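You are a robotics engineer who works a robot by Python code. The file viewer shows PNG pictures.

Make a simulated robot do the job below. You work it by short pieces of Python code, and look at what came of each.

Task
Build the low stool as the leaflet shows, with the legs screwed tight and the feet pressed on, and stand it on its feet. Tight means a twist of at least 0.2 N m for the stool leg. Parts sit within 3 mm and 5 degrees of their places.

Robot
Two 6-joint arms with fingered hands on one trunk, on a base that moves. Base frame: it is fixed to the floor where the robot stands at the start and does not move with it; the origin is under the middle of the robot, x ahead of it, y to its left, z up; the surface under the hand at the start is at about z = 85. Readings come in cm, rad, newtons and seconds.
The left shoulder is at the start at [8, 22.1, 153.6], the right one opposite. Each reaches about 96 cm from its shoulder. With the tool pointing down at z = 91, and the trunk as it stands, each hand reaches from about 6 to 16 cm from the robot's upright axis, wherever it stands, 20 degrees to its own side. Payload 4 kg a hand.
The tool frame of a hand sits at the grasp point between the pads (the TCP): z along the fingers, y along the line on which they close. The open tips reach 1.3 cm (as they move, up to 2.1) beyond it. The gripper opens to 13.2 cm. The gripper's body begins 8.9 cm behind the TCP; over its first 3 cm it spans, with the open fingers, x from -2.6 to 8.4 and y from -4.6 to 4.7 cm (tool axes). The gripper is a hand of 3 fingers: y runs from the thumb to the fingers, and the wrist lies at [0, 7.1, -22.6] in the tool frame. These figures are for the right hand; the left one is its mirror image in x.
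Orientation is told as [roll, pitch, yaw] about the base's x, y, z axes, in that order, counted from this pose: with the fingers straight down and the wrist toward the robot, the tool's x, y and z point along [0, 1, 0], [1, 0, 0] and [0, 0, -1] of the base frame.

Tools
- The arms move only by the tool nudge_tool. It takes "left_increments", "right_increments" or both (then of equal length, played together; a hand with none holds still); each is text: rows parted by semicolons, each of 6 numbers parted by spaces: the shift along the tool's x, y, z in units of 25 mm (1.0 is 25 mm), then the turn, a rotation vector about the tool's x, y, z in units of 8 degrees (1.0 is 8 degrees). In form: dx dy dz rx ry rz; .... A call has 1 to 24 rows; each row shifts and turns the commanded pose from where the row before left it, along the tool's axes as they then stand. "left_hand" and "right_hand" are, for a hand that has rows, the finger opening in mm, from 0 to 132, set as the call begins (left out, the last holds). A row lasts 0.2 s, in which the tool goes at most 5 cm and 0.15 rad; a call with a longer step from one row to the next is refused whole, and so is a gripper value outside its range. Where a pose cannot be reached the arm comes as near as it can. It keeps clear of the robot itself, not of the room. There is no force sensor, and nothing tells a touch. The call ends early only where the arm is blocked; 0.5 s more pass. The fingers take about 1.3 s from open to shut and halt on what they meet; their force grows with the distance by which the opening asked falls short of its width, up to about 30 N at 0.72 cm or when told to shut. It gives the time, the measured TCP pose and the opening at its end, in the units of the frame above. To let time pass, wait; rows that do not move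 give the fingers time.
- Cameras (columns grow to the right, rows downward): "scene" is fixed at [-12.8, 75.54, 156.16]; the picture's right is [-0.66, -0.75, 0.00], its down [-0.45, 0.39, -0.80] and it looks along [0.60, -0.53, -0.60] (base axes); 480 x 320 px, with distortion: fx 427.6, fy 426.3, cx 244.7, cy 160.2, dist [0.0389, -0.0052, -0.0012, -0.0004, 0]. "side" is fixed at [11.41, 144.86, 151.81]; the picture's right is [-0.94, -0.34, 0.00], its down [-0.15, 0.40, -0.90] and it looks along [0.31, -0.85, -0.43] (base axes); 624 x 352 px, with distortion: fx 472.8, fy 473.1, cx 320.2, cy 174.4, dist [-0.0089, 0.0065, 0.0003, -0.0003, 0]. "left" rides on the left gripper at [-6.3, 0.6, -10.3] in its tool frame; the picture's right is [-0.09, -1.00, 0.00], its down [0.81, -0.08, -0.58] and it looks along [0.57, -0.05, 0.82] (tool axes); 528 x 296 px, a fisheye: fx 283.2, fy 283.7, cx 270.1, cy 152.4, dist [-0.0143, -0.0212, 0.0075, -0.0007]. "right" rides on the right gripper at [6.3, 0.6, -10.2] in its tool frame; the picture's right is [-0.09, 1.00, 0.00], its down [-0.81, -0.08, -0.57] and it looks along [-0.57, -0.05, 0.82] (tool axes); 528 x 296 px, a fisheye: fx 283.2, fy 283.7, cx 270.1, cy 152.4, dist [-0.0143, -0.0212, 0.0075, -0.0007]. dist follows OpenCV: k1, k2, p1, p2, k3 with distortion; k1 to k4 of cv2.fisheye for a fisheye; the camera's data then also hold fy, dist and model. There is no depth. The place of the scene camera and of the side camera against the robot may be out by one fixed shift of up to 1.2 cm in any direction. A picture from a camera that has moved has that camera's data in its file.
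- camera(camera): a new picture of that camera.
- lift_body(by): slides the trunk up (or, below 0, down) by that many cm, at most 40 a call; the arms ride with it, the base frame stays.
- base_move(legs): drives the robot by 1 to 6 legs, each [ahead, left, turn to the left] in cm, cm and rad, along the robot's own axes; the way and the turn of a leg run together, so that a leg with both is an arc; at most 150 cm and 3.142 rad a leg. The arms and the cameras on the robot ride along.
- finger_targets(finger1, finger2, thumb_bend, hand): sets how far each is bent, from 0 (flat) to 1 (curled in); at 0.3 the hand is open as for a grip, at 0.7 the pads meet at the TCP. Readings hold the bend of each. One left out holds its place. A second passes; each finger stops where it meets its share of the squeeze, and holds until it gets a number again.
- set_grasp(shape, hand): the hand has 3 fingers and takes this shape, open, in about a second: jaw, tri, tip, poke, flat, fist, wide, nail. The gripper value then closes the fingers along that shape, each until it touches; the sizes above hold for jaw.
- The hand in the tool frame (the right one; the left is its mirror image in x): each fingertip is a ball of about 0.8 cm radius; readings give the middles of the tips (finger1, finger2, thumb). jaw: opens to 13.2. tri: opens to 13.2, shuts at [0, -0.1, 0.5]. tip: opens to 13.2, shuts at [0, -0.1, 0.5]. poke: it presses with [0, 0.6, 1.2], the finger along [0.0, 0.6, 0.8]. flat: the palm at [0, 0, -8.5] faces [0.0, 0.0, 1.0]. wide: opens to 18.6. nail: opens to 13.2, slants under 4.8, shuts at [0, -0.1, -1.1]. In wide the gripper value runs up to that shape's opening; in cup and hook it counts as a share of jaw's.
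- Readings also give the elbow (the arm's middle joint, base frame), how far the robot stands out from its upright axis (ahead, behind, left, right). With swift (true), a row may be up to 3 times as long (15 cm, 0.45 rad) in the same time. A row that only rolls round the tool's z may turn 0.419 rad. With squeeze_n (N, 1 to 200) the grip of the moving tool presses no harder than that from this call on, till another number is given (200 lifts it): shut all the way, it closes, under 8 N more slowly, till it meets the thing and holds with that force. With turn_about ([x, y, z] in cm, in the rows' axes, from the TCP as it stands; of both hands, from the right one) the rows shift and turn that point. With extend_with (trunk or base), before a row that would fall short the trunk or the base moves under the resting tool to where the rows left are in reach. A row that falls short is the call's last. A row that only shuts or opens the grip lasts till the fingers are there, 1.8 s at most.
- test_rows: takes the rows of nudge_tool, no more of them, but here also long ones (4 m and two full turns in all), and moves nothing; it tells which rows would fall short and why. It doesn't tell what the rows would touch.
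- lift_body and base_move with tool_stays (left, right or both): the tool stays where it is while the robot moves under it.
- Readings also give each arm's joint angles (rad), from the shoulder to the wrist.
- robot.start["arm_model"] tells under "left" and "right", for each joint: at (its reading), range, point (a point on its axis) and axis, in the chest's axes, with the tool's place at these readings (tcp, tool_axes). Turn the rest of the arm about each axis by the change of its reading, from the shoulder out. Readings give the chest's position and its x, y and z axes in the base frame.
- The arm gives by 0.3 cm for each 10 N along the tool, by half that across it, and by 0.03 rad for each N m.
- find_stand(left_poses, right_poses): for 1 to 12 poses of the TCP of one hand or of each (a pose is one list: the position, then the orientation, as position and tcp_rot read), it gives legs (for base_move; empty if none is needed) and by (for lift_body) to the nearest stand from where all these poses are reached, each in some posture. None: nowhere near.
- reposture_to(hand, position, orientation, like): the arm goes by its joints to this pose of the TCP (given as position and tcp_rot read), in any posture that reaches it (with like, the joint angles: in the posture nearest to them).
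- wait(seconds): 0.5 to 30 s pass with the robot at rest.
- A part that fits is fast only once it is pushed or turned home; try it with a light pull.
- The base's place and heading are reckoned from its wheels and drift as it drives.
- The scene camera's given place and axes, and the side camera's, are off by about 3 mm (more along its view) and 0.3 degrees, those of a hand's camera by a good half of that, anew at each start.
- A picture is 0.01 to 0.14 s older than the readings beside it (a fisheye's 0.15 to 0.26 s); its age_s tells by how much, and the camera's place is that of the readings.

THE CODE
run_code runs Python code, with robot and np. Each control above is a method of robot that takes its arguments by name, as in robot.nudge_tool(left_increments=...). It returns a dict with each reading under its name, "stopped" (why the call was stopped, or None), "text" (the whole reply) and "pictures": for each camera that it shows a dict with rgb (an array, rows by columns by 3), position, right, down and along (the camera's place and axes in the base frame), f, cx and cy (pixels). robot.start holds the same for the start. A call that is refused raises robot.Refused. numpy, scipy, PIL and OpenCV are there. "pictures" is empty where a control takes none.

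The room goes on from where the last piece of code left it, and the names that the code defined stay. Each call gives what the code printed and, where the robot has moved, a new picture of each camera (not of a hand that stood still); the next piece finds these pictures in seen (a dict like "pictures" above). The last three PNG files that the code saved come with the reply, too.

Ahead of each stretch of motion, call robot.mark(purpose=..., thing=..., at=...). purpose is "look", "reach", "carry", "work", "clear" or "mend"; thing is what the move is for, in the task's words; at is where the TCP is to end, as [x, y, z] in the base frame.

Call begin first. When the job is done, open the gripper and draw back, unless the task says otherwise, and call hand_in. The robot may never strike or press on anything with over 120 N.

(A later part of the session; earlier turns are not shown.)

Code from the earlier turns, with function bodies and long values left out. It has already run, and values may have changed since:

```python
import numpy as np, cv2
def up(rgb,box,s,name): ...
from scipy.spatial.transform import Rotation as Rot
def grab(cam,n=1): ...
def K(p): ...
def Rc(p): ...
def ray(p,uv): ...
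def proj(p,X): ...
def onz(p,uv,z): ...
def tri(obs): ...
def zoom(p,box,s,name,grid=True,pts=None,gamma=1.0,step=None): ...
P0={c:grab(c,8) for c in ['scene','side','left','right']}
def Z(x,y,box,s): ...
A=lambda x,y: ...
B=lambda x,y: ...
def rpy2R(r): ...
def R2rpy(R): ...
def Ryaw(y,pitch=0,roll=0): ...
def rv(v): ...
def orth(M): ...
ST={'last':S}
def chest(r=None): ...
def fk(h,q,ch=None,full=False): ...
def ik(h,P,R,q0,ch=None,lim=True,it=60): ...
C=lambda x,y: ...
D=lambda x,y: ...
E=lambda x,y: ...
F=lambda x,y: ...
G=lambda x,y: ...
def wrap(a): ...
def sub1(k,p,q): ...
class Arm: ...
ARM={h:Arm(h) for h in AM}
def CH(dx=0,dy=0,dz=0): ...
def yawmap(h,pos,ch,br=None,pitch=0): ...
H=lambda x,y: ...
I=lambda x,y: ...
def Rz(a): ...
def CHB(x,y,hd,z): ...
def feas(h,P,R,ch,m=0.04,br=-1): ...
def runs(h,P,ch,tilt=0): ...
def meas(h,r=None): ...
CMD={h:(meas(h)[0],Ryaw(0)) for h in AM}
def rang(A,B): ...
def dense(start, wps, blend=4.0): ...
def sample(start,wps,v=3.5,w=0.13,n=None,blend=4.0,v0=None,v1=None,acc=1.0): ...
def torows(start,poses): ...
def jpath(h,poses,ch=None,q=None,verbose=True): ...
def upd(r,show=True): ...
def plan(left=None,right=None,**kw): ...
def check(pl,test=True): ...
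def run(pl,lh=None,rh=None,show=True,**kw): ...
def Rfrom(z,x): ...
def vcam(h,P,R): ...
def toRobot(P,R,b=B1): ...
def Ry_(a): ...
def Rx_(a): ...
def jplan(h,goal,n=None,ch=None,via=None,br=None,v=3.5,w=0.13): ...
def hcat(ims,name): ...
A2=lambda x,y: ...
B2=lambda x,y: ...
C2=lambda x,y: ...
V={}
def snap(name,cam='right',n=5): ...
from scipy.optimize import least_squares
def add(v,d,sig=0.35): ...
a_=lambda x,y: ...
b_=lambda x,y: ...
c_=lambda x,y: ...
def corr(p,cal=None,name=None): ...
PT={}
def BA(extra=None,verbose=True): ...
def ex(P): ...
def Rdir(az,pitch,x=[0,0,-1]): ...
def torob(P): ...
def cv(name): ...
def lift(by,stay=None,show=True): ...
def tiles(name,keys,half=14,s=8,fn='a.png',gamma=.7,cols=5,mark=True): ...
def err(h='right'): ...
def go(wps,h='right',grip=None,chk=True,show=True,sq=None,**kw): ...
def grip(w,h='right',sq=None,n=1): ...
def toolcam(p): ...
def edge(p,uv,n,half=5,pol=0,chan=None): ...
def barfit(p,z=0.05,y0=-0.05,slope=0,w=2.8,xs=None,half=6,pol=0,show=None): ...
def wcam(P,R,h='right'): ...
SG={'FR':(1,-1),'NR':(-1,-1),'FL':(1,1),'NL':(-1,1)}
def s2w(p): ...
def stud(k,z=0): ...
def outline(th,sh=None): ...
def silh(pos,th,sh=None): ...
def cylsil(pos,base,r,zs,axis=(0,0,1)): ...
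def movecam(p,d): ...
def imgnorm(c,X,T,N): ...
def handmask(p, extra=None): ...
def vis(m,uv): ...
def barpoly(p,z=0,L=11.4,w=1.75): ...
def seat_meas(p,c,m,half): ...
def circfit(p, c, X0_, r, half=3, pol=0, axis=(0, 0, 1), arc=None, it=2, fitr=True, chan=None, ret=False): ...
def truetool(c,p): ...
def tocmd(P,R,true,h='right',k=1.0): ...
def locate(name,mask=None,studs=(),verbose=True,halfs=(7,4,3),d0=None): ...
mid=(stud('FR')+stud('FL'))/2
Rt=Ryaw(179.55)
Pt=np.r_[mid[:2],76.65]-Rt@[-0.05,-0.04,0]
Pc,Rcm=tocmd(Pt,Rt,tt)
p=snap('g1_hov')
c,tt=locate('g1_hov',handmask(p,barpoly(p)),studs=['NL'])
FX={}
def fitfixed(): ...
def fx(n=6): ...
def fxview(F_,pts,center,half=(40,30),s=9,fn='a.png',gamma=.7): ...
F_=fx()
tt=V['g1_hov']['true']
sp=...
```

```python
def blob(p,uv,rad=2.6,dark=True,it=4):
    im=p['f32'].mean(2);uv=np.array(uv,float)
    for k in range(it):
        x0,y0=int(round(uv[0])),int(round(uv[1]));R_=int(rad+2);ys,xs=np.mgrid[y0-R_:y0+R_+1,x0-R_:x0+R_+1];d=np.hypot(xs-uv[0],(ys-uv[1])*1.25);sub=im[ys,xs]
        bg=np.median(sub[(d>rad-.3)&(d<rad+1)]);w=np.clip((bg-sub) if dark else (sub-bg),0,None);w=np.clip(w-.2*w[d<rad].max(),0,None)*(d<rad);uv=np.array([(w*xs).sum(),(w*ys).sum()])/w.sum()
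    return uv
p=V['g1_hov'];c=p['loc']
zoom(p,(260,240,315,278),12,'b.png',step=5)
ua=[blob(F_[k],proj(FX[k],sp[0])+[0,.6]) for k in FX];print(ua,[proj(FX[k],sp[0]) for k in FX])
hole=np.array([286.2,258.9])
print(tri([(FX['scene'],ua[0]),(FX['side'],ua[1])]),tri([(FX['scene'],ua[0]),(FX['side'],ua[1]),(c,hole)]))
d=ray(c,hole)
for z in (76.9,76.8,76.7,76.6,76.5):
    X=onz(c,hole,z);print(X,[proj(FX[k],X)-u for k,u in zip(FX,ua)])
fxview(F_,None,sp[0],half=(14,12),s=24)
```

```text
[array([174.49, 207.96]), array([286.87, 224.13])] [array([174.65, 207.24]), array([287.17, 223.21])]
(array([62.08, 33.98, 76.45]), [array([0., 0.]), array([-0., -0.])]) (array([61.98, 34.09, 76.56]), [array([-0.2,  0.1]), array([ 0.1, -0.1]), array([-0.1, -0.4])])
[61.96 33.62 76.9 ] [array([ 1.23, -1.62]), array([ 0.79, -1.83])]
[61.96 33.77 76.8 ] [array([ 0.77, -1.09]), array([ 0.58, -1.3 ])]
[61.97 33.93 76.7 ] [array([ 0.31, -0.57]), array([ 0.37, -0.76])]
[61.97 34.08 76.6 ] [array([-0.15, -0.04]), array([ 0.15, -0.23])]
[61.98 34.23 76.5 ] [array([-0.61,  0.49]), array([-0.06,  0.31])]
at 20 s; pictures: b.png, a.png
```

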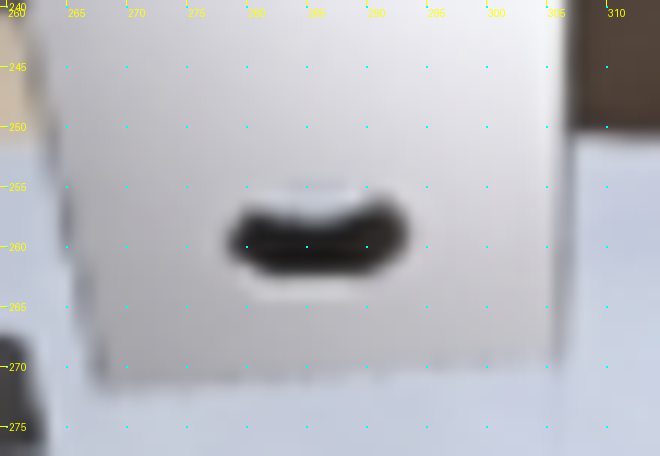

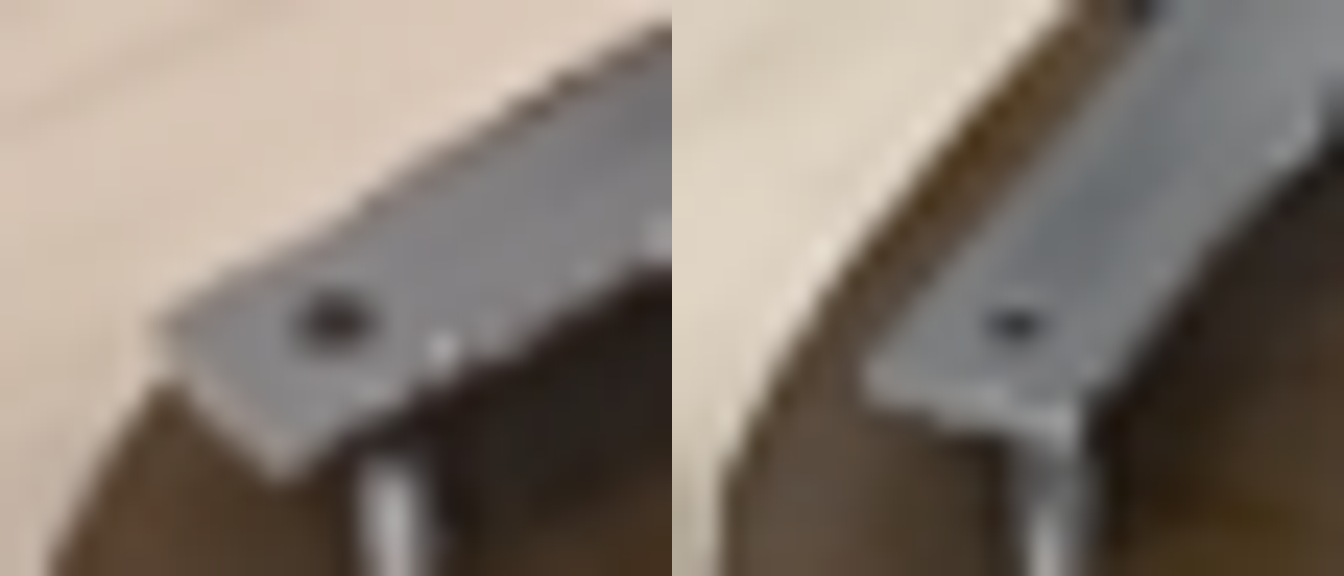

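```python
def rel(d,dyaw=0,h='right',n=None,v=1.0,**kw):
    P,R=CMD[h]; return go([(P+np.array(d,float),Rz(dyaw)@R)],h=h,v=v,v0=v,v1=min(v,.4),n=n,**kw)
def strapcheck(name,ka,kb,z,hx,L=19.0,studs=(),w=2.75,y0=-.05,slope=0):
    p=snap(name);m,d=barfit(p,z=z,y0=y0,w=w,slope=slope); c,tt=locate(name,handmask(p,barpoly(p)),studs=studs)
    sp=np.array([[hx,np.polyval(m,hx),z],[hx+L,np.polyval(m,hx+L),z]])@tt[1].T+tt[0]
    ea,eb=sp[0]-stud(ka,3),sp[1]-stud(kb,3); print('hole-stud',ka,ea,kb,eb,'yaw corr %.2f'%np.degrees((ea[0]-eb[0])/L)); return sp
r=rel([-.24,-.36,-.12],n=2)
sp=strapcheck('g1_h2','FL','FR',0.18,-9.67,studs=['NL'])
zoom(V['g1_h2'],(260,240,315,278),12,'b.png',step=5)
```

```text
right [61.55 23.94 76.69] [  0.     0.06 179.34] err [-0.06 -0.07  0.02] [-0.23  0.02 -0.41] w 2.42 chestz 137.86 t 21.1
mid y at x=0 -0.088  slope -0.0049  width at x=4: 2.757, 0: 2.752, -9: 2.741
loc g1_h2 n 54 4 med 0.09 d [0.05 0.06 0.04] [ 0.07 -0.01  0.13] sd [0.05 0.06 0.04] tool [61.67 24.11 76.65] [ -0.1    0.05 179.58]
hole-stud FL [0.05 0.05 0.63] FR [0.07 0.05 0.6 ] yaw corr -0.07
at 21 s; pictures: scene, right, side, b.png
```

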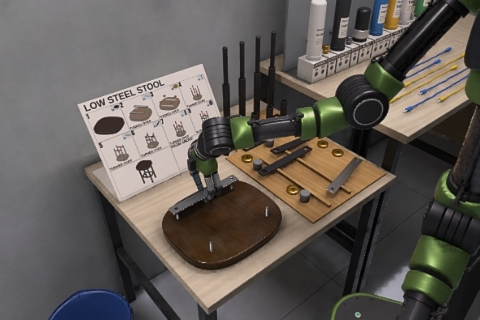

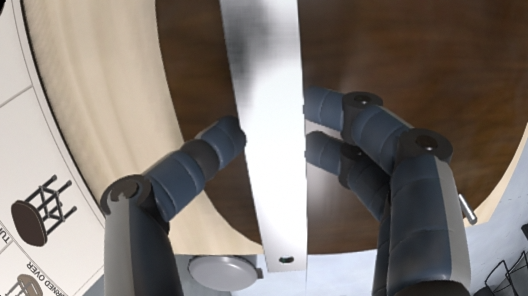

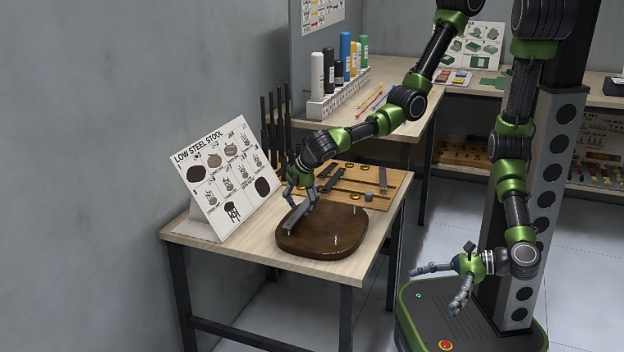

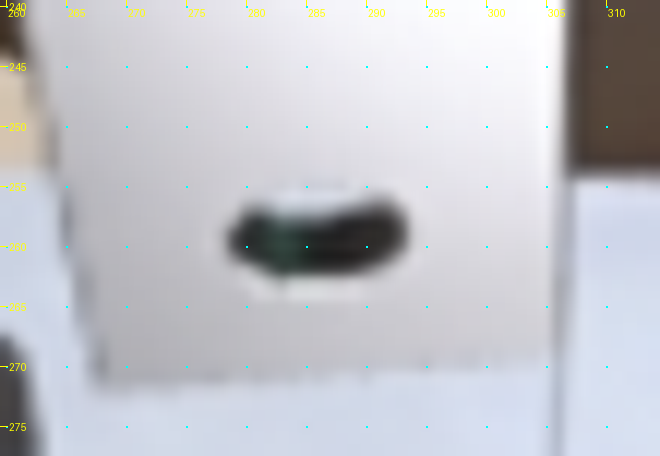

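```python
r=rel([-.05,-.05,-.8],v=.25)
sp=strapcheck('g1_h3','FL','FR',0.18,-9.67,studs=['NL'])
zoom(V['g1_h3'],(260,240,315,278),12,'b.png',step=5)
F_=fx(4);fxview(F_,None,mid+[0,0,3],half=(42,30),s=9)
```

```text
right [61.55 24.06 75.71] [  0.     0.06 179.45] err [-0.01  0.1  -0.16] [-0.23  0.02 -0.3 ] w 2.42 chestz 137.67 t 22.5
mid y at x=0 -0.087  slope -0.0046  width at x=4: 2.757, 0: 2.753, -9: 2.742
loc g1_h3 n 54 5 med 0.08 d [ 0.05  0.05 -0.04] [ 0.04 -0.04  0.11] sd [0.04 0.06 0.04] tool [61.59 24.05 75.76] [ -0.05   0.06 179.58]
hole-stud FL [-0.03 -0.01 -0.26] FR [-0.02 -0.01 -0.28] yaw corr -0.05
at 22 s; pictures: scene, right, side, b.png, a.png
```

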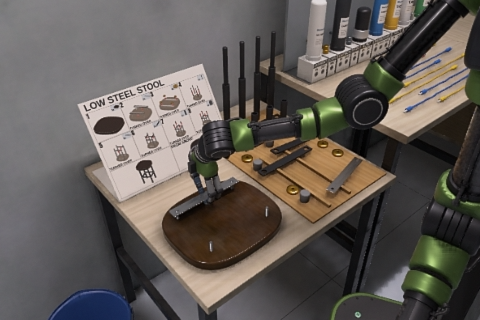

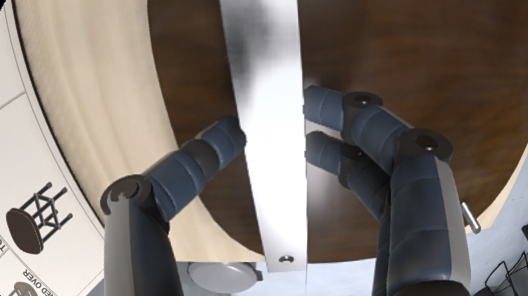

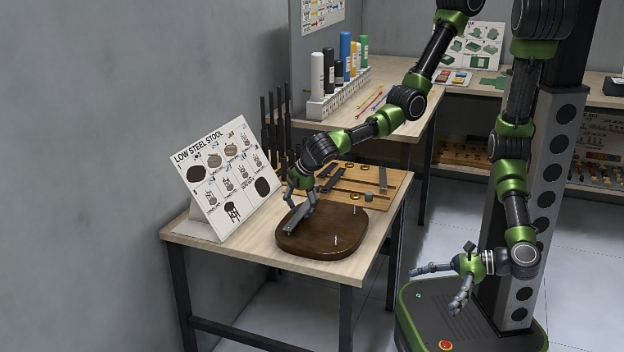

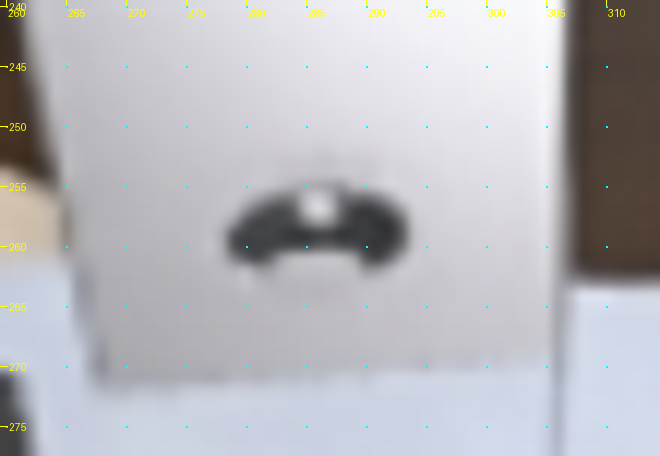

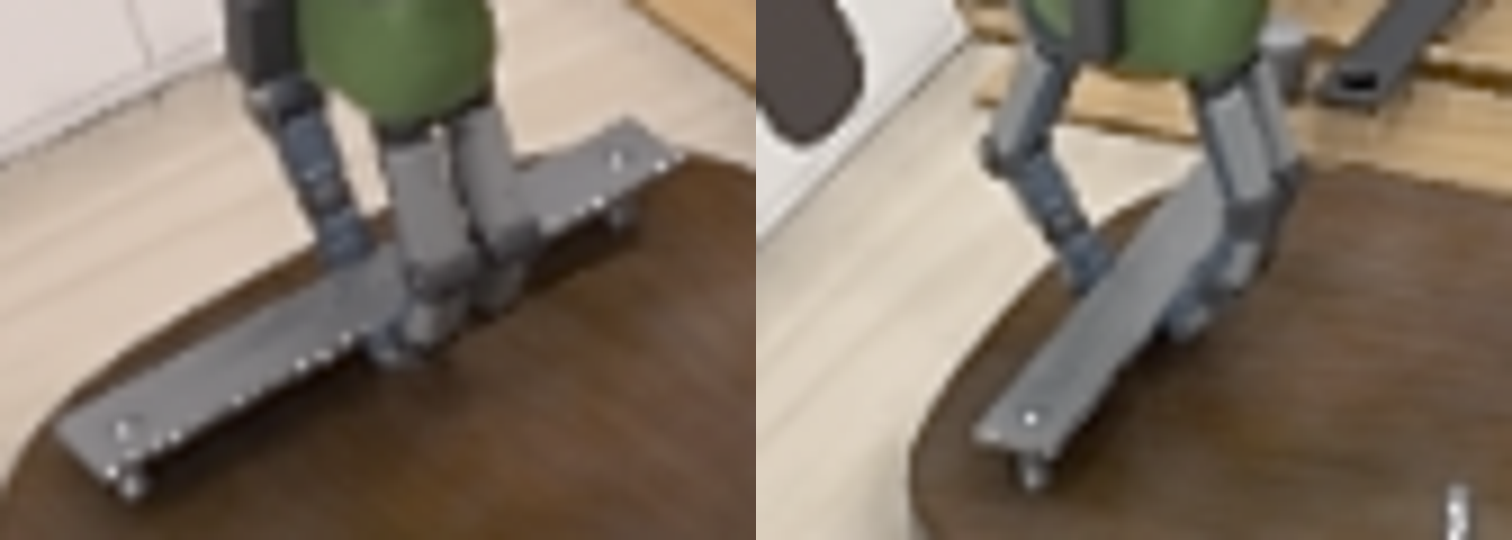

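```python
r=rel([0.01,0,-1.53],v=.5)
robot.mark(purpose='clear',thing='first steel strap',at=[61.6,24.1,79])
r=grip(42)
g2c=(PT['g2a']+PT['g2b'])/2; u2=(PT['g2a']-PT['g2b']);u2/=np.linalg.norm(u2);print(g2c,u2)
for off in (0,1.2):
  for yaw in (180,185,190,194):
    for z in (72.4,80):
      P=g2c+u2*off;P[2]=z
      so=[q for q in ARM['right'].sols(P,Ryaw(yaw),chest()) if q[5]<0][0];f=fk('right',so,full=True)
      print(off,yaw,z,so,'elbow rob',torob(f[2][3]),f[2][3])
zoom(snap('g1_rel'),(130,0,480,296),3,'a.png')
```

```text
right [61.57 23.97 74.41] [  0.     0.06 179.45] err [0.   0.01 0.07] [-0.23  0.02 -0.3 ] w 2.42 chestz 137.67 t 23.6
right [61.54 23.99 74.48] [  0.     0.06 179.45] err [-0.03  0.03  0.14] [-0.23  0.02 -0.3 ] w 3.2 chestz 137.67 t 25.2
tips [[1.21, 1.79, 0.15], [-1.22, 1.86, 0.23], [0.04, -1.71, 0.0]] bend [0.65, 0.65, 0.61]
[ 44.61 -17.03  72.17] [-0.25  0.97  0.06]
0 180 72.4 [ 0.24 -0.61  0.    2.   -0.28 -0.73 -2.71] elbow rob [-10.43 -17.72 -32.85] [  5.94 -26.4  104.85]
0 180 80 [ 0.24 -0.65  0.    2.24 -0.23 -0.93 -2.78] elbow rob [-11.7  -17.41 -32.08] [  4.68 -26.77 105.62]
0 185 72.4 [ 0.28 -0.62  0.    2.   -0.16 -0.7  -2.9 ] elbow rob [-10.34 -16.94 -32.79] [  5.62 -25.68 104.91]
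0 185 80 [ 0.28 -0.66  0.    2.25 -0.13 -0.9  -2.94] elbow rob [-11.62 -16.57 -32.  ] [  4.33 -26.   105.7 ]
0 190 72.4 [ 0.32 -0.62  0.    2.   -0.03 -0.69 -3.1 ] elbow rob [-10.15 -16.16 -32.76] [  5.39 -24.91 104.94]
0 190 80 [ 0.32 -0.66  0.    2.25 -0.02 -0.89 -3.1 ] elbow rob [-11.42 -15.73 -31.97] [  4.09 -25.18 105.73]
0 194 72.4 [ 0.36 -0.62  0.    2.    0.08 -0.69  3.03] elbow rob [ -9.93 -15.55 -32.76] [  5.28 -24.27 104.94]
0 194 80 [ 0.36 -0.66  0.    2.25  0.06 -0.89  3.04] elbow rob [-11.18 -15.09 -31.97] [  3.97 -24.5  105.73]
1.2 180 72.4 [ 0.15 -0.61  0.    2.   -0.35 -0.76 -2.6 ] elbow rob [-10.64 -19.23 -32.9 ] [  6.51 -27.81 104.8 ]
1.2 180 80 [ 0.15 -0.65  0.    2.24 -0.29 -0.95 -2.68] elbow rob [-11.93 -19.02 -32.14] [  5.29 -28.28 105.57]
1.2 185 72.4 [ 0.19 -0.62  0.    2.   -0.24 -0.72 -2.77] elbow rob [-10.67 -18.46 -32.81] [  6.1  -27.16 104.89]
1.2 185 80 [ 0.2  -0.66  0.    2.25 -0.2  -0.92 -2.83] elbow rob [-11.97 -18.2  -32.03] [  4.85 -27.58 105.67]
1.2 190 72.4 [ 0.24 -0.62  0.    2.   -0.11 -0.7  -2.97] elbow rob [-10.59 -17.67 -32.76] [  5.77 -26.44 104.95]
1.2 190 80 [ 0.24 -0.66  0.    2.25 -0.09 -0.9  -3.  ] elbow rob [-11.89 -17.35 -31.97] [  4.49 -26.81 105.74]
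1.2 194 72.4 [ 0.27 -0.62  0.    2.   -0.01 -0.69 -3.13] elbow rob [-10.45 -17.03 -32.74] [  5.57 -25.82 104.96]
1.2 194 80 [ 0.27 -0.66  0.    2.25 -0.01 -0.89 -3.13] elbow rob [-11.74 -16.67 -31.95] [  4.28 -26.15 105.76]
at 25 s; pictures: scene, right, side, a.png
```

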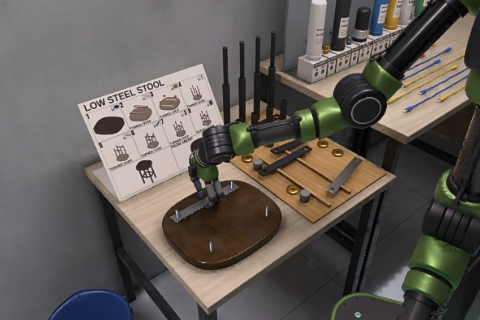

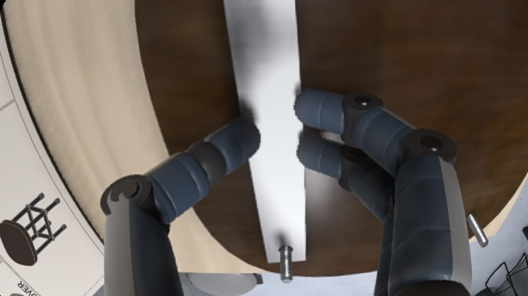

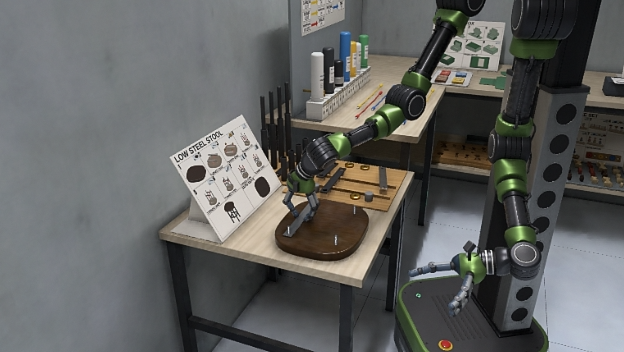

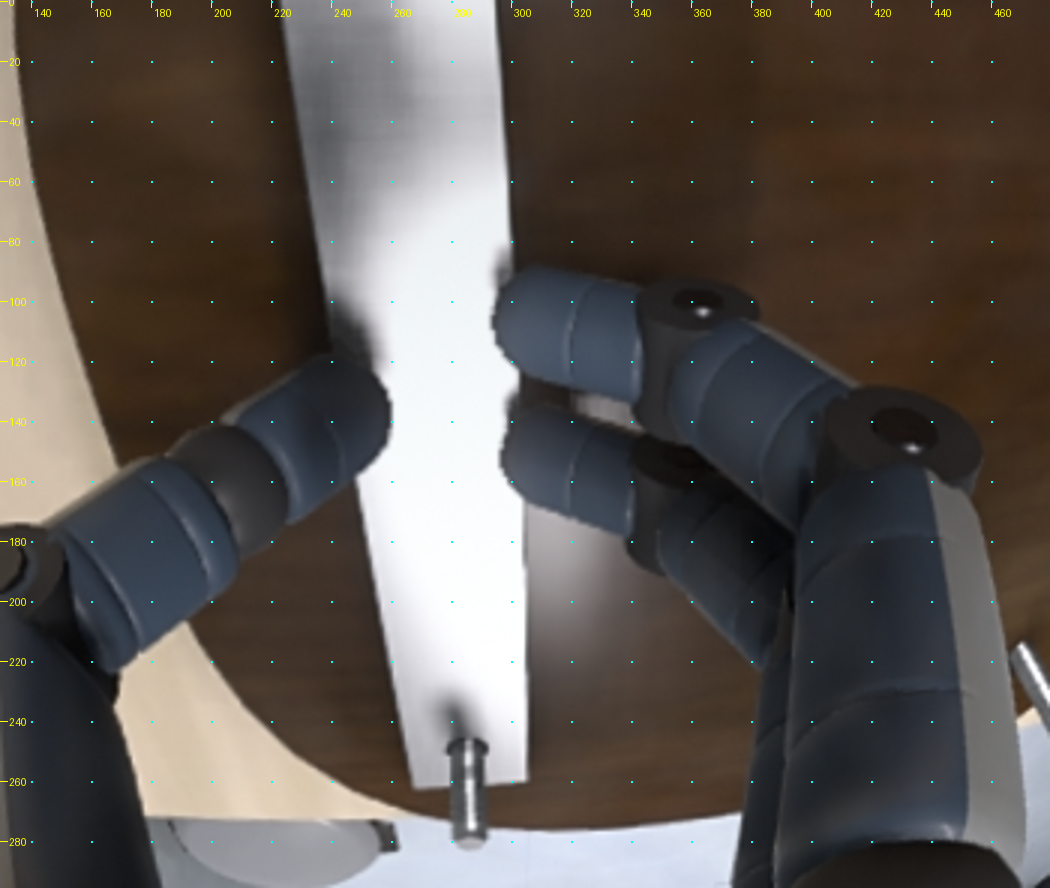

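```python
G2=g2c+u2*1.5
P,R=CMD['right']
pl=plan(right=[(P+[0,0,5.5],R,3),((50,-5,80),Ryaw(185),6),(np.r_[G2[:2],77.0],Ryaw(188.5))]); check(pl)
robot.mark(purpose='reach',thing='second steel strap',at=[float(G2[0]),float(G2[1]),72.6])
r=run(pl)
print(r['right_fingertips'],r['right_elbow'])
p=snap('g2_pre')
zoom(p,(0,0,528,296),2.6,'a.png',gamma=.7,pts=proj(cv('g2_pre'),[PT[k] for k in ['g2a','disc2','foot2','b1a','b1b','b2a']]))
```

```text
right n 16 min margin 0.10 maxstep 0.19 bad [] qend [ 0.2  -0.65  0.    2.15 -0.15 -0.82 -2.91]
every row is in reach
right fingertips at the last pose, as now bent (base frame): [[41.8, -17.1, 76.5], [41.5, -14.7, 76.5], [46.9, -15.1, 76.7]]
right [ 44.13 -15.36  77.15] [  -0.11    0.   -171.83] err [-0.11  0.22  0.15] [ 0.11  0.02 -0.33] w 4.33 chestz 137.77 t 29.1
[[1.15, 2.95, 0.44], [-1.23, 2.95, 0.41], [-0.01, -2.9, 0.42]] [5.24, -27.86, 105.59]
at 29 s; pictures: scene, right, side, a.png
```

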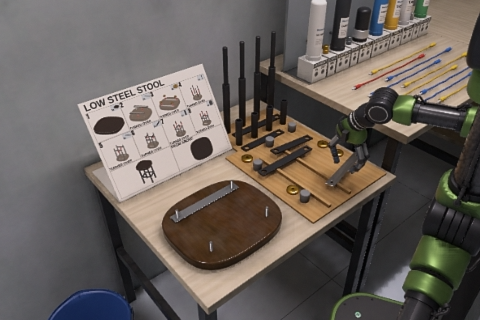

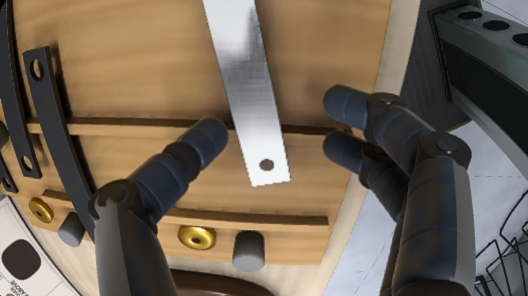

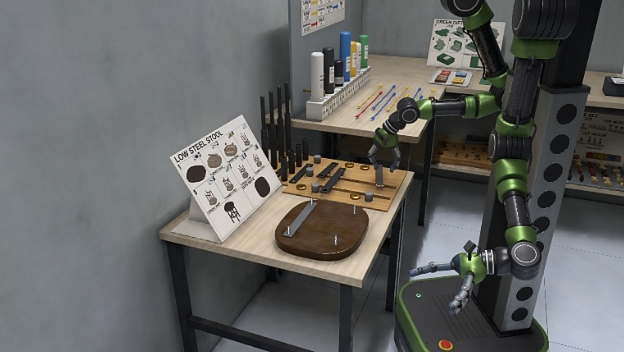

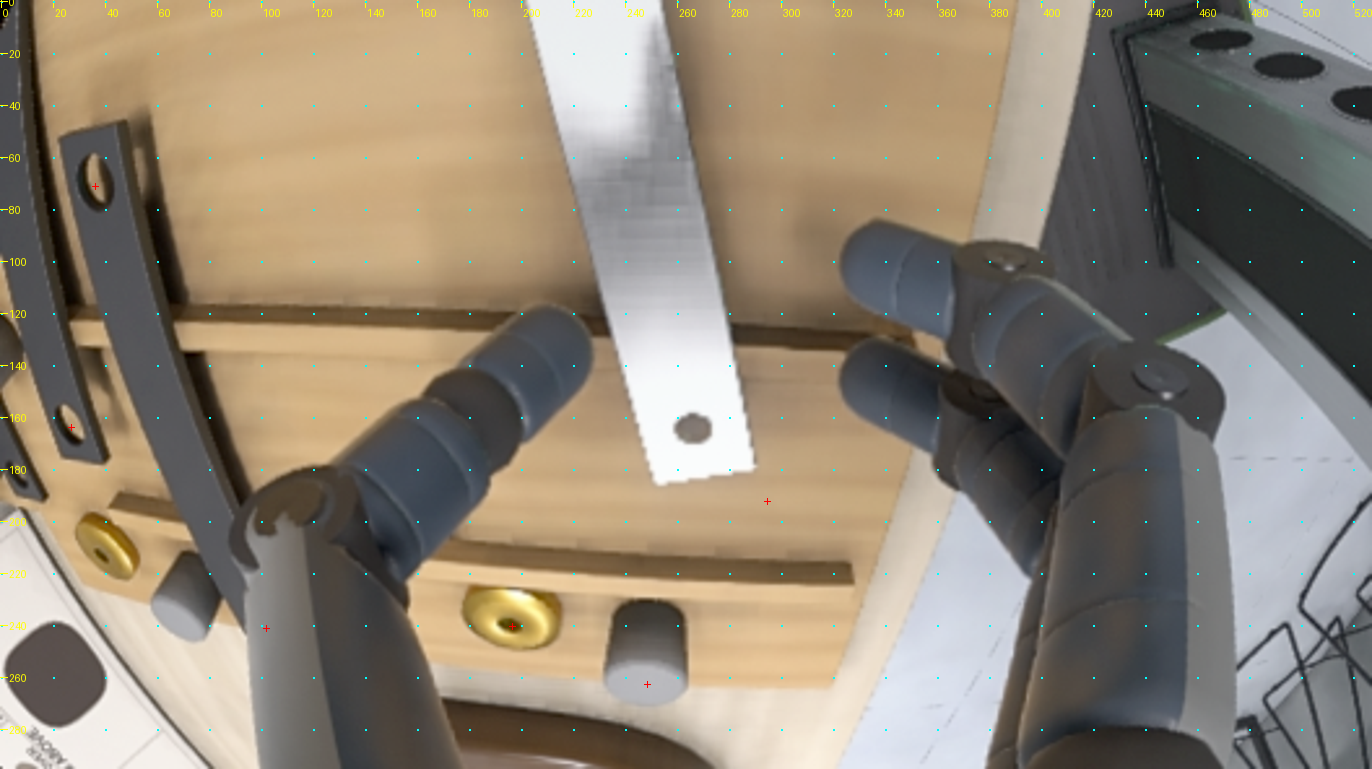

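```python
F2=fx(4)
hcat([zoom(x['scene'],(305,135,385,215),5.5,None,gamma=.7) for x in (P0,F_,F2)],'a.png')
hcat([zoom(x['side'],(350,150,410,210),7,None,gamma=.7) for x in (P0,F_,F2)],'b.png')
c=cv('g2_pre');p=V['g2_pre']
print(onz(c,[266,164],72.7))
def wbar(p,c,a,u,s_,w=2.75,half=6,pol=0):
    a=np.array(a,float);u=np.array(u,float)/np.linalg.norm(u);nn=np.cross([0,0,1],u);nn/=np.linalg.norm(nn);up_=np.cross(u,nn);E={}
    for sg in (1,-1):
        X=a+np.outer(s_,u)+sg*w/2*nn;uv,n=imgnorm(c,X,np.tile(u,(len(X),1)),np.tile(sg*nn,(len(X),1)));e=np.array([edge(p,uv[i],n[i],half,pol)[0] for i in range(len(X))])
        d=ray(c,e);Y=c['position']+d*(((a-c['position'])@up_)/(d@up_))[:,None];x,y=(Y-a)@u,(Y-a)@nn;k=np.ones(len(x),bool)
        for it in range(4):
            f=np.polyfit(x[k],y[k],1);r_=y-np.polyval(f,x);k=np.abs(r_)<max(.02,2*np.median(np.abs(r_)))
        E[sg]=f
    m=(E[1]+E[-1])/2;d=E[1]-E[-1];print('offset %.2f angle %.2f width %.2f..%.2f'%(m[1],np.degrees(m[0]),np.polyval(d,s_[0]),np.polyval(d,s_[-1])))
    u_=u+nn*m[0];return a+nn*m[1],u_/np.linalg.norm(u_)
a=onz(c,[266,164],72.7);u=u2
for i in range(3):a,u=wbar(p,c,a,u,np.arange(-10,1,.5),half=9 if i<2 else 4)
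print(a,u,np.degrees(np.arctan2(-u[0],u[1])))
```

```text
[ 44.44 -10.31  72.7 ]
offset 0.02 angle -0.60 width 2.67..2.74
offset -0.00 angle -0.01 width 2.67..2.74
offset 0.00 angle 0.00 width 2.67..2.74
[ 44.43 -10.31  72.7 ] [-0.24  0.97  0.06] 13.692930952005367
at 29 s; pictures: a.png, b.png
```

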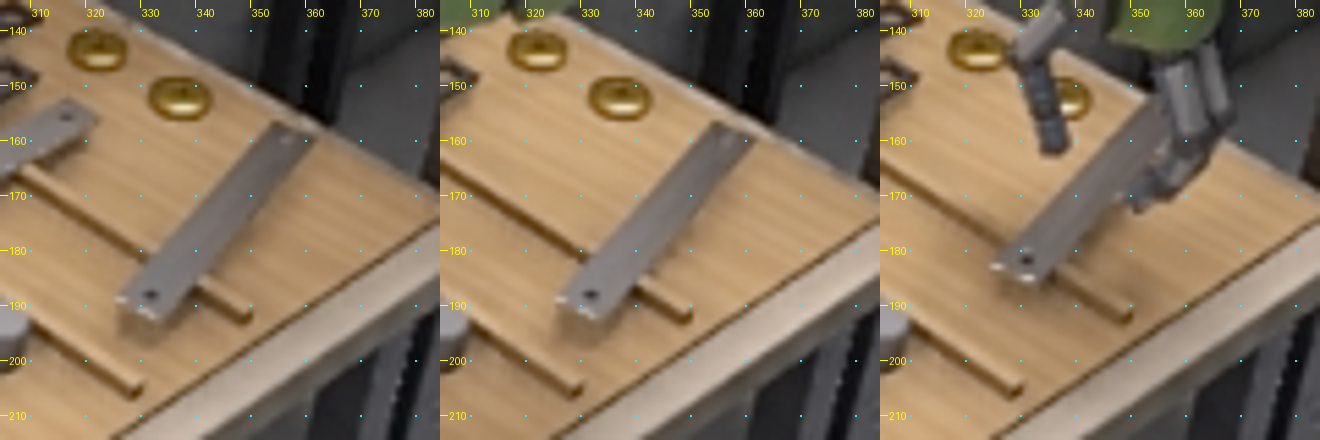

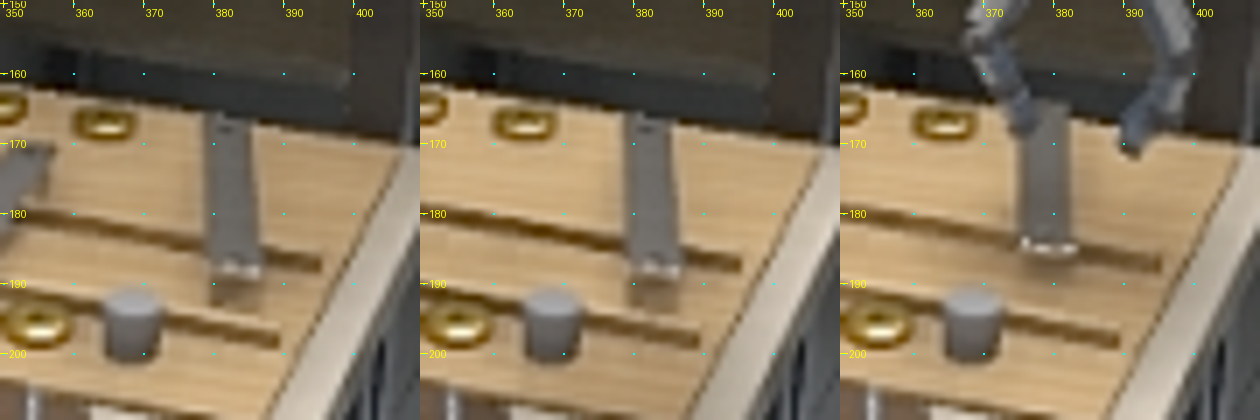

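```python
ua=blob(F2['scene'],[331,181.7]);print(ua)
hX,hr=circfit(p,c,a,.46,pol=1);X,e=tri([(corr(V['scene']),ua),(c,proj(c,hX))]);print(X,e,hr)
print([proj(c,PT[k]) for k in ['disc2','foot2','b1b','b2a']])
for off in (2,2.5,3):
  G=X-u*(9.5-off)
  for yaw in (181,183,185,187):
    so=[q for q in ARM['right'].sols(G+[0,0,.3],Ryaw(yaw),chest()) if q[5]<0][0];print(off,yaw,G,so)
```

```text
[331.27 181.79]
[ 44.4  -10.18  72.59] [array([-0.1, -0. ]), array([ 0.3, -0.1])] 0.486083367159817
[array([196.71, 240.43]), array([248.44, 262.93]), array([36.39, 71.38]), array([ 26.84, 163.76])]
2 181 [ 46.17 -17.45  72.12] [ 0.29 -0.58  0.    1.98 -0.21 -0.73 -2.81]
2 183 [ 46.17 -17.45  72.12] [ 0.3  -0.58  0.    1.98 -0.17 -0.72 -2.89]
2 185 [ 46.17 -17.45  72.12] [ 0.32 -0.58  0.    1.98 -0.12 -0.72 -2.96]
2 187 [ 46.17 -17.45  72.12] [ 0.33 -0.58  0.    1.98 -0.07 -0.71 -3.04]
2.5 181 [ 46.05 -16.97  72.15] [ 0.26 -0.58  0.    1.98 -0.24 -0.74 -2.77]
2.5 183 [ 46.05 -16.97  72.15] [ 0.27 -0.58  0.    1.98 -0.2  -0.73 -2.84]
2.5 185 [ 46.05 -16.97  72.15] [ 0.29 -0.58  0.    1.98 -0.15 -0.72 -2.91]
2.5 187 [ 46.05 -16.97  72.15] [ 0.3  -0.58  0.    1.98 -0.1  -0.72 -2.99]
3 181 [ 45.93 -16.48  72.18] [ 0.22 -0.58  0.    1.98 -0.27 -0.75 -2.72]
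3 183 [ 45.93 -16.48  72.18] [ 0.24 -0.58  0.    1.98 -0.22 -0.74 -2.79]
3 185 [ 45.93 -16.48  72.18] [ 0.25 -0.58  0.    1.98 -0.18 -0.73 -2.87]
3 187 [ 45.93 -16.48  72.18] [ 0.27 -0.58  0.    1.98 -0.13 -0.72 -2.94]
at 29 s; pictures: none, as the robot has not moved
```

```python
G=X-u*(9.5-2.7); Rg=Ryaw(185.2); Pg=np.r_[G[:2],72.4]+[0.08,-0.08,0]
r=go([(Pg+[0,0,2.2],Rg,1.5),(Pg,Rg)],v=2,v1=.5)
p=snap('g2_at',n=3)
r=grip(0,sq=20)
p=snap('g2_grip',n=3)
hcat([zoom(V['g2_at'],(150,0,400,296),2.8,None),zoom(p,(150,0,400,296),2.8,None)],'a.png')
```

```text
right [ 44.26 -15.45  77.08] [   0.      0.   -171.83] err [-1.82  1.4   4.68] [0.   0.   2.97] w 4.33 chestz 137.77 t 29.7
right [ 44.26 -15.45  77.08] [   0.      0.   -171.83] err [-1.82  1.4   4.68] [0.   0.   2.97] w 0.0 chestz 137.77 t 32.1
tips [[1.21, 0.23, 0.54], [-1.14, 0.24, 0.44], [0.01, -0.57, 0.33]] bend [0.72, 0.72, 0.72]
at 32 s; pictures: scene, right, side, a.png
```

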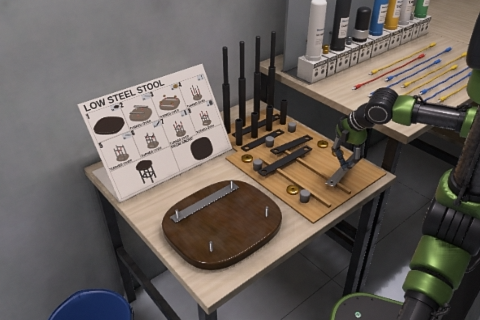

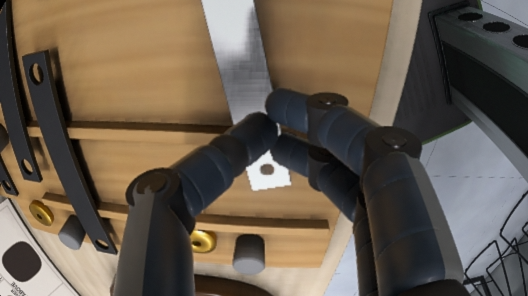

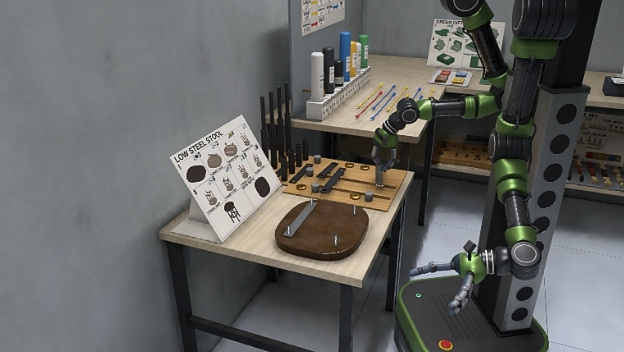

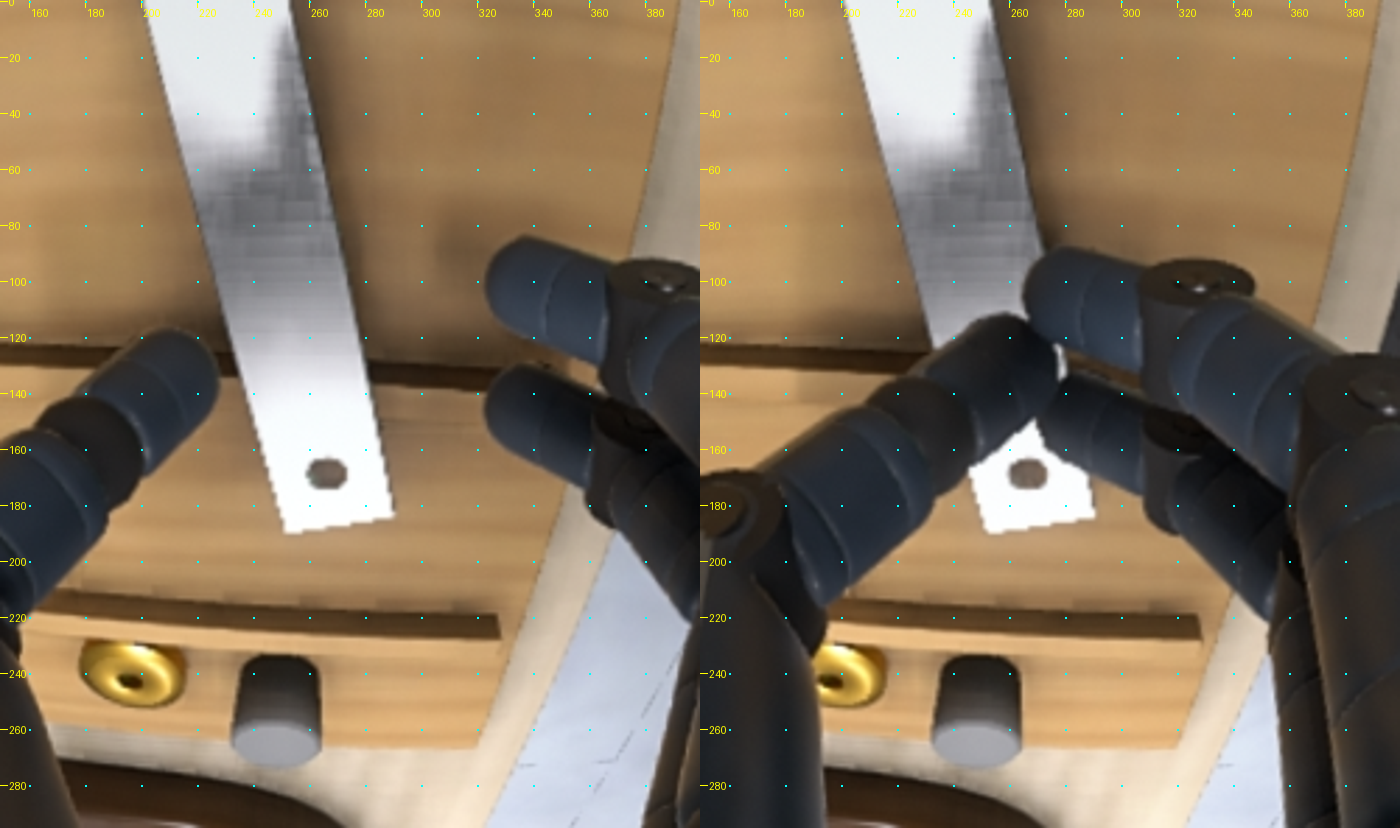

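```python
print(r['text'])
print(robot.test_rows(right_increments='0 0 0 0 0 0')['text'])
P,R=meas('right');CMD['right']=(P-[0,0.1,0.1],Ryaw(188.3))
for wps in ([(Pg+[0,0,2.2],Rg,1.5),(Pg,Rg)],[(Pg,Ryaw(183))],[(Pg+[0,1,0],Ryaw(183))]):
    check(plan(right=wps,v=2,v1=.5))
```

```text
clock: 32.1
left_position: [16.8, 49.94, 77.21]
left_tcp_rot: [-1.328, -0.001, 2.41]
left_width: 13.19
left_shape: jaw
left_bend: [0.3, 0.3, 0.3]
left_fingertips: [[-1.18, 7.33, 0.5], [1.27, 7.4, 0.5], [-0.02, -7.58, 0.36]]
left_joint angles: [1.274, -0.3, 0.0, 1.426, 1.36, -1.581, -0.3]
left_elbow: [3.71, 9.69, 100.78]
right_position: [44.26, -15.45, 77.08]
right_tcp_rot: [0.0, 0.0, -2.999]
right_width: 0.0
right_shape: jaw
right_bend: [0.72, 0.72, 0.72]
right_fingertips: [[1.21, 0.23, 0.54], [-1.14, 0.24, 0.44], [0.01, -0.57, 0.33]]
right_joint angles: [0.194, -0.654, 0.0, 2.159, -0.164, -0.822, -2.883]
right_elbow: [5.23, -27.6, 105.67]
right joints allow a turn about the tool's z of: [1.745, 0.0]
trunk travel left (down, up): [-62.9, 21.1]
robot x, y, heading: [5.95, -6.67, 0.527]
stands out: [41.2, 29.0, 51.4, 35.8]
chest position: [6.05, -6.03, 137.77]
chest axes: [[0.8652, 0.5014, -0.0003], [-0.5014, 0.8652, -0.0002], [0.0002, 0.0003, 1.0]]
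every row is in reach
right fingertips at the last pose, as now bent (base frame): [[44.2, -16.6, 76.6], [43.9, -14.2, 76.6], [44.9, -15.3, 76.7]]
right n 4 min margin 0.08 maxstep 0.05 bad [] qend [ 0.28 -0.58  0.    1.98 -0.15 -0.72 -2.91]
right hand would fall short: row 1, 2, 4 (row 1: the arm would meet the robot's body; short by 1.3 cm and 0.017 rad; the last pose is in reach with the trunk moved by 15.0 cm; with extend_with the robot looks for a place from which the rows are in reach)
right fingertips at the last pose, as now bent (base frame): [[46.0, -17.9, 72.1], [45.8, -15.5, 72.1], [46.7, -16.6, 72.2]]
right n 4 min margin 0.13 maxstep 0.05 bad [] qend [ 0.26 -0.58  0.    1.98 -0.2  -0.73 -2.83]
right hand would fall short: row 1, 2, 3, 4 (row 1: the arm would meet the robot's body; short by 1.2 cm and 0.017 rad; the last pose is in reach with the trunk moved by 15.0 cm; with extend_with the robot looks for a place from which the rows are in reach)
right fingertips at the last pose, as now bent (base frame): [[46.0, -17.9, 72.1], [45.8, -15.5, 72.1], [46.7, -16.7, 72.2]]
right n 4 min margin 0.15 maxstep 0.05 bad [] qend [ 0.2  -0.57  0.    1.98 -0.25 -0.75 -2.75]
every row is in reach
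right fingertips at the last pose, as now bent (base frame): [[46.0, -16.9, 72.1], [45.8, -14.5, 72.1], [46.7, -15.7, 72.2]]
at 32 s; pictures: scene, side
```

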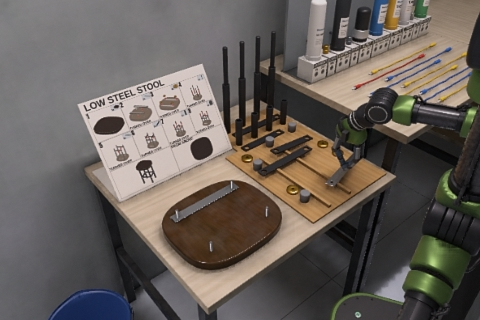

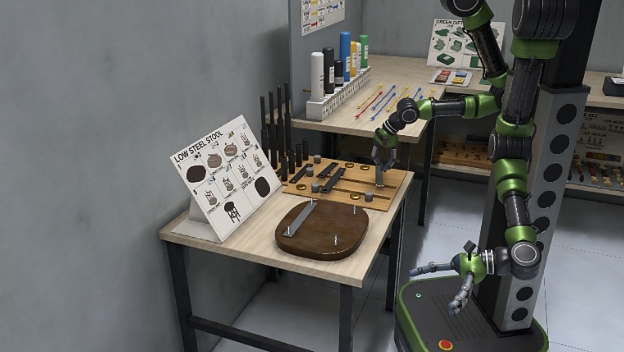

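```python
robot_last={}
def tested(pl):
    n=len(next(iter(pl.values()))); k=int(np.ceil(n/24))
    t=robot.test_rows(**{h+'_increments':torows(CMD[h],pl[h][::-1][::k][::-1]) for h in pl})['text']
    if 'every row is in reach' not in t: print(t[:600]); return False
    return True
def run(pl,lh=None,rh=None,show=True,tol=0.8,**kw):
    n=len(next(iter(pl.values()))); k=int(np.ceil(n/24)); m=int(np.ceil(n/k))
    for i in range(0,n,m):
        a={h+'_increments':torows(CMD[h],pl[h][i:i+m]) for h in pl}
        if i==0:
            if lh is not None:a['left_hand']=lh
            if rh is not None:a['right_hand']=rh
        r=robot.nudge_tool(**a,**kw)
        for h in pl: CMD[h]=pl[h][i:i+m][-1]
        ST['last']=r
        bad=r.get('stopped') or any(np.linalg.norm(err(h))>tol or rang(meas(h)[1],CMD[h][1])>0.06 for h in pl)
        upd(r,list(pl) if (show and i+m>=n) or bad else False)
        if bad: print(r['text']); raise RuntimeError('stopped or short')
    return r
def go(wps,h='right',grip=None,test=True,show=True,sq=None,tol=0.8,**kw):
    pl=plan(**{h:wps},**kw)
    qs,mm,mj,bad=jpath(h,pl[h],verbose=False)
    if bad or mj>0.6: jpath(h,pl[h]); raise RuntimeError('path')
    if test and not tested(pl): raise RuntimeError('test')
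    ex_={'squeeze_n':sq} if sq else {}
    return run(pl,**{('rh' if h=='right' else 'lh'):grip},show=show,tol=tol,**ex_)
CMD['right']=(np.array([44.27,-15.55,77.05]),Ryaw(188.3))
G=X-u*(9.5-3.6); Rg=Ryaw(183); Pg=np.r_[G[:2],72.45]+[0.05,-0.05,0]; print(Pg)
robot.mark(purpose='mend',thing='second steel strap',at=[float(x) for x in Pg])
r=go([(Pg+[0,0,2.6],Rg,1.0),(Pg,Rg)],v=.7,v1=.5,grip=44)
print(r['right_fingertips'])
p=snap('g2_at',n=3);zoom(p,(150,0,400,296),2.8,'a.png')
```

```text
[ 45.84 -15.95  72.45]
right [ 45.71 -15.89  72.35] [  -0.06   -0.06 -177.1 ] err [-0.13  0.06 -0.1 ] [ 0.05  0.06 -0.1 ] w 4.4 chestz 137.77 t 34.2
[[1.14, 3.05, 0.5], [-1.12, 3.03, 0.46], [-0.02, -3.16, 0.39]]
at 34 s; pictures: scene, right, side, a.png
```

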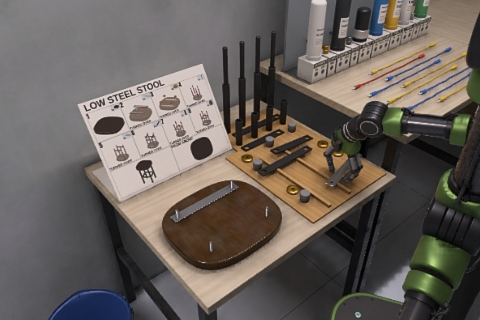

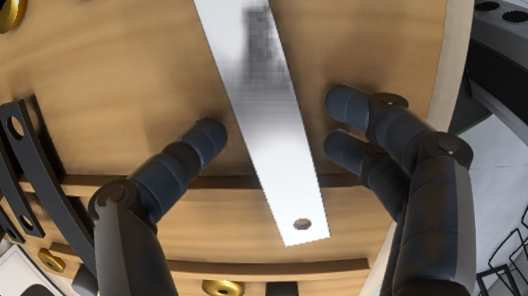

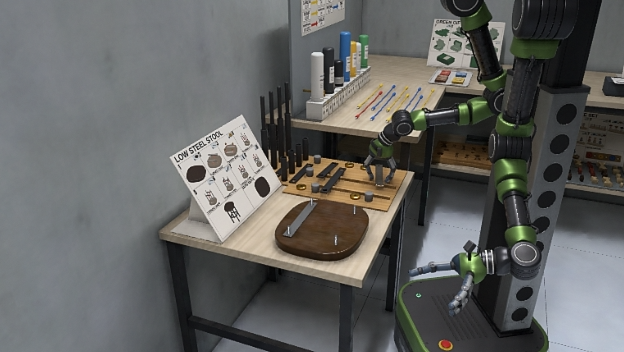

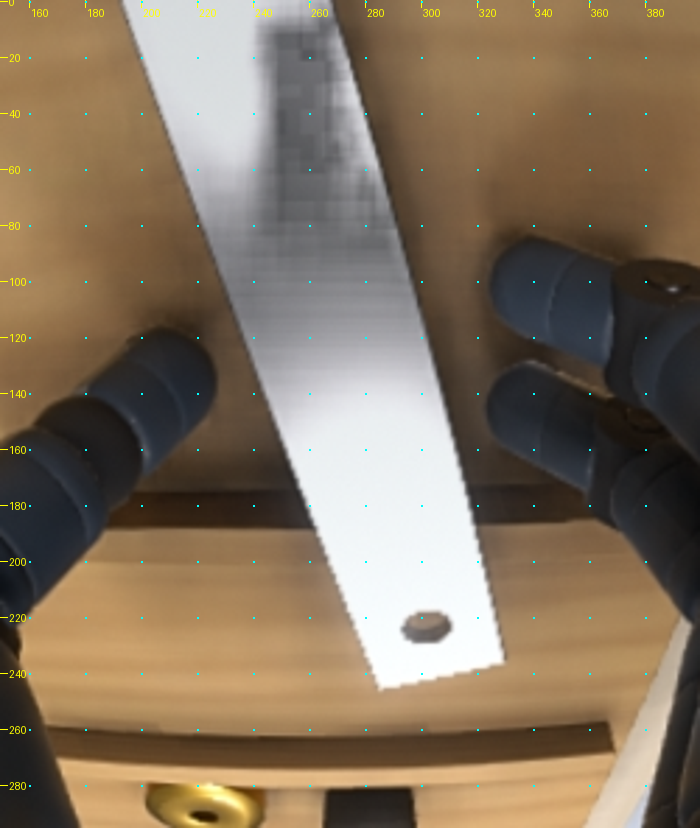

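```python
def bar3d(p,x0,w=2.75,xs=None,halfs=(8,4,3),hole=None,hr=.47,pol=0,show=None,c=None,holepol=1):
    # x0=[y at x=0, dy/dx, z at x=0, dz/dx] of the top face's middle line, tool frame
    c=c or toolcam(p); xs=np.r_[np.arange(4.6,2.3,-.3),np.arange(-2.6,-9.1,-.4)] if xs is None else xs; x=np.array(x0,float)
    def geo(x,sg):
        u=np.array([1,x[1],x[3]]);u/=np.linalg.norm(u);nn=np.array([-u[1],u[0],0]);nn/=np.linalg.norm(nn)
        return np.c_[xs,x[0]+x[1]*xs,x[2]+x[3]*xs]+sg*w/2*nn,np.tile(u,(len(xs),1)),np.tile(sg*nn,(len(xs),1))
    for half in halfs:
        U={};Nn={}
        for sg in (1,-1):
            a,n=imgnorm(c,*geo(x,sg));U[sg]=np.array([edge(p,a[i],n[i],half,pol)[0] for i in range(len(a))]);Nn[sg]=n
        f=lambda x:np.concatenate([((proj(c,geo(x,sg)[0])-U[sg])*Nn[sg]).sum(1) for sg in (1,-1)])/.25
        s=least_squares(f,x,loss='cauchy');x=s.x
    out={'x':x,'u':np.array([1,x[1],x[3]])/np.linalg.norm([1,x[1],x[3]])};pts=np.r_[U[1],U[-1]]
    msg='bar y0 %.3f slope %.4f z0 %.3f tilt %.4f med %.2f'%(*x,np.median(np.abs(f(x)))*.25)
    if hole is not None:
        X=np.array([hole,x[0]+x[1]*hole,x[2]+x[3]*hole]);ax=np.array([-x[3],0,1]);ax/=np.linalg.norm(ax)
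        X,r_,uv=circfit(p,c,X,hr,half=5,pol=holepol,axis=ax,it=2,ret=True);X,r_,uv=circfit(p,c,X,r_,half=2.5,pol=holepol,axis=ax,ret=True);out['hole']=X;out['uv']=proj(c,X);pts=np.r_[pts,uv];msg+=' hole %s r %.3f uv %s'%(X,r_,out['uv'])
    print(msg)
    if show: zoom(p,(150,0,400,296),3,show,pts=pts)
    return out
bar3d(V['g1_h2'],[-.08,0,.18,0],hole=-9.67)
xs2=np.r_[np.arange(4.6,2.3,-.3),np.arange(-2.6,-7.1,-.3)]
b=bar3d(V['g2_at'],[0,-.19,.15,.06],xs=xs2,hole=-5.8)
if -0.1<b['x'][2]<0.5:
    r=grip(0,sq=22)
    p=snap('g2_grip',n=3); b=bar3d(p,b['x'],xs=xs2,hole=-5.8,show='a.png')
```

```text
bar y0 -0.086 slope -0.0049 z0 0.166 tilt -0.0048 med 0.11 hole [-9.76 -0.04  0.21] r 0.473 uv [286.11 259.19]
bar y0 -0.103 slope -0.1937 z0 0.498 tilt 0.0838 med 0.07 hole [-5.91  1.05  0.  ] r 0.481 uv [301.98 223.94]
right [ 45.71 -15.89  72.31] [  -0.06   -0.17 -177.1 ] err [-0.13  0.06 -0.14] [ 0.05  0.17 -0.1 ] w 2.68 chestz 137.77 t 36.0
tips [[1.23, 1.72, 0.55], [-1.24, 2.09, 0.45], [0.03, -2.11, 0.29]] bend [0.65, 0.63, 0.61]
bar y0 -0.162 slope -0.1876 z0 0.370 tilt 0.0857 med 0.09 hole [-5.87  0.95 -0.13] r 0.476 uv [300.44 225.54]
at 36 s; pictures: scene, right, side, a.png
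```

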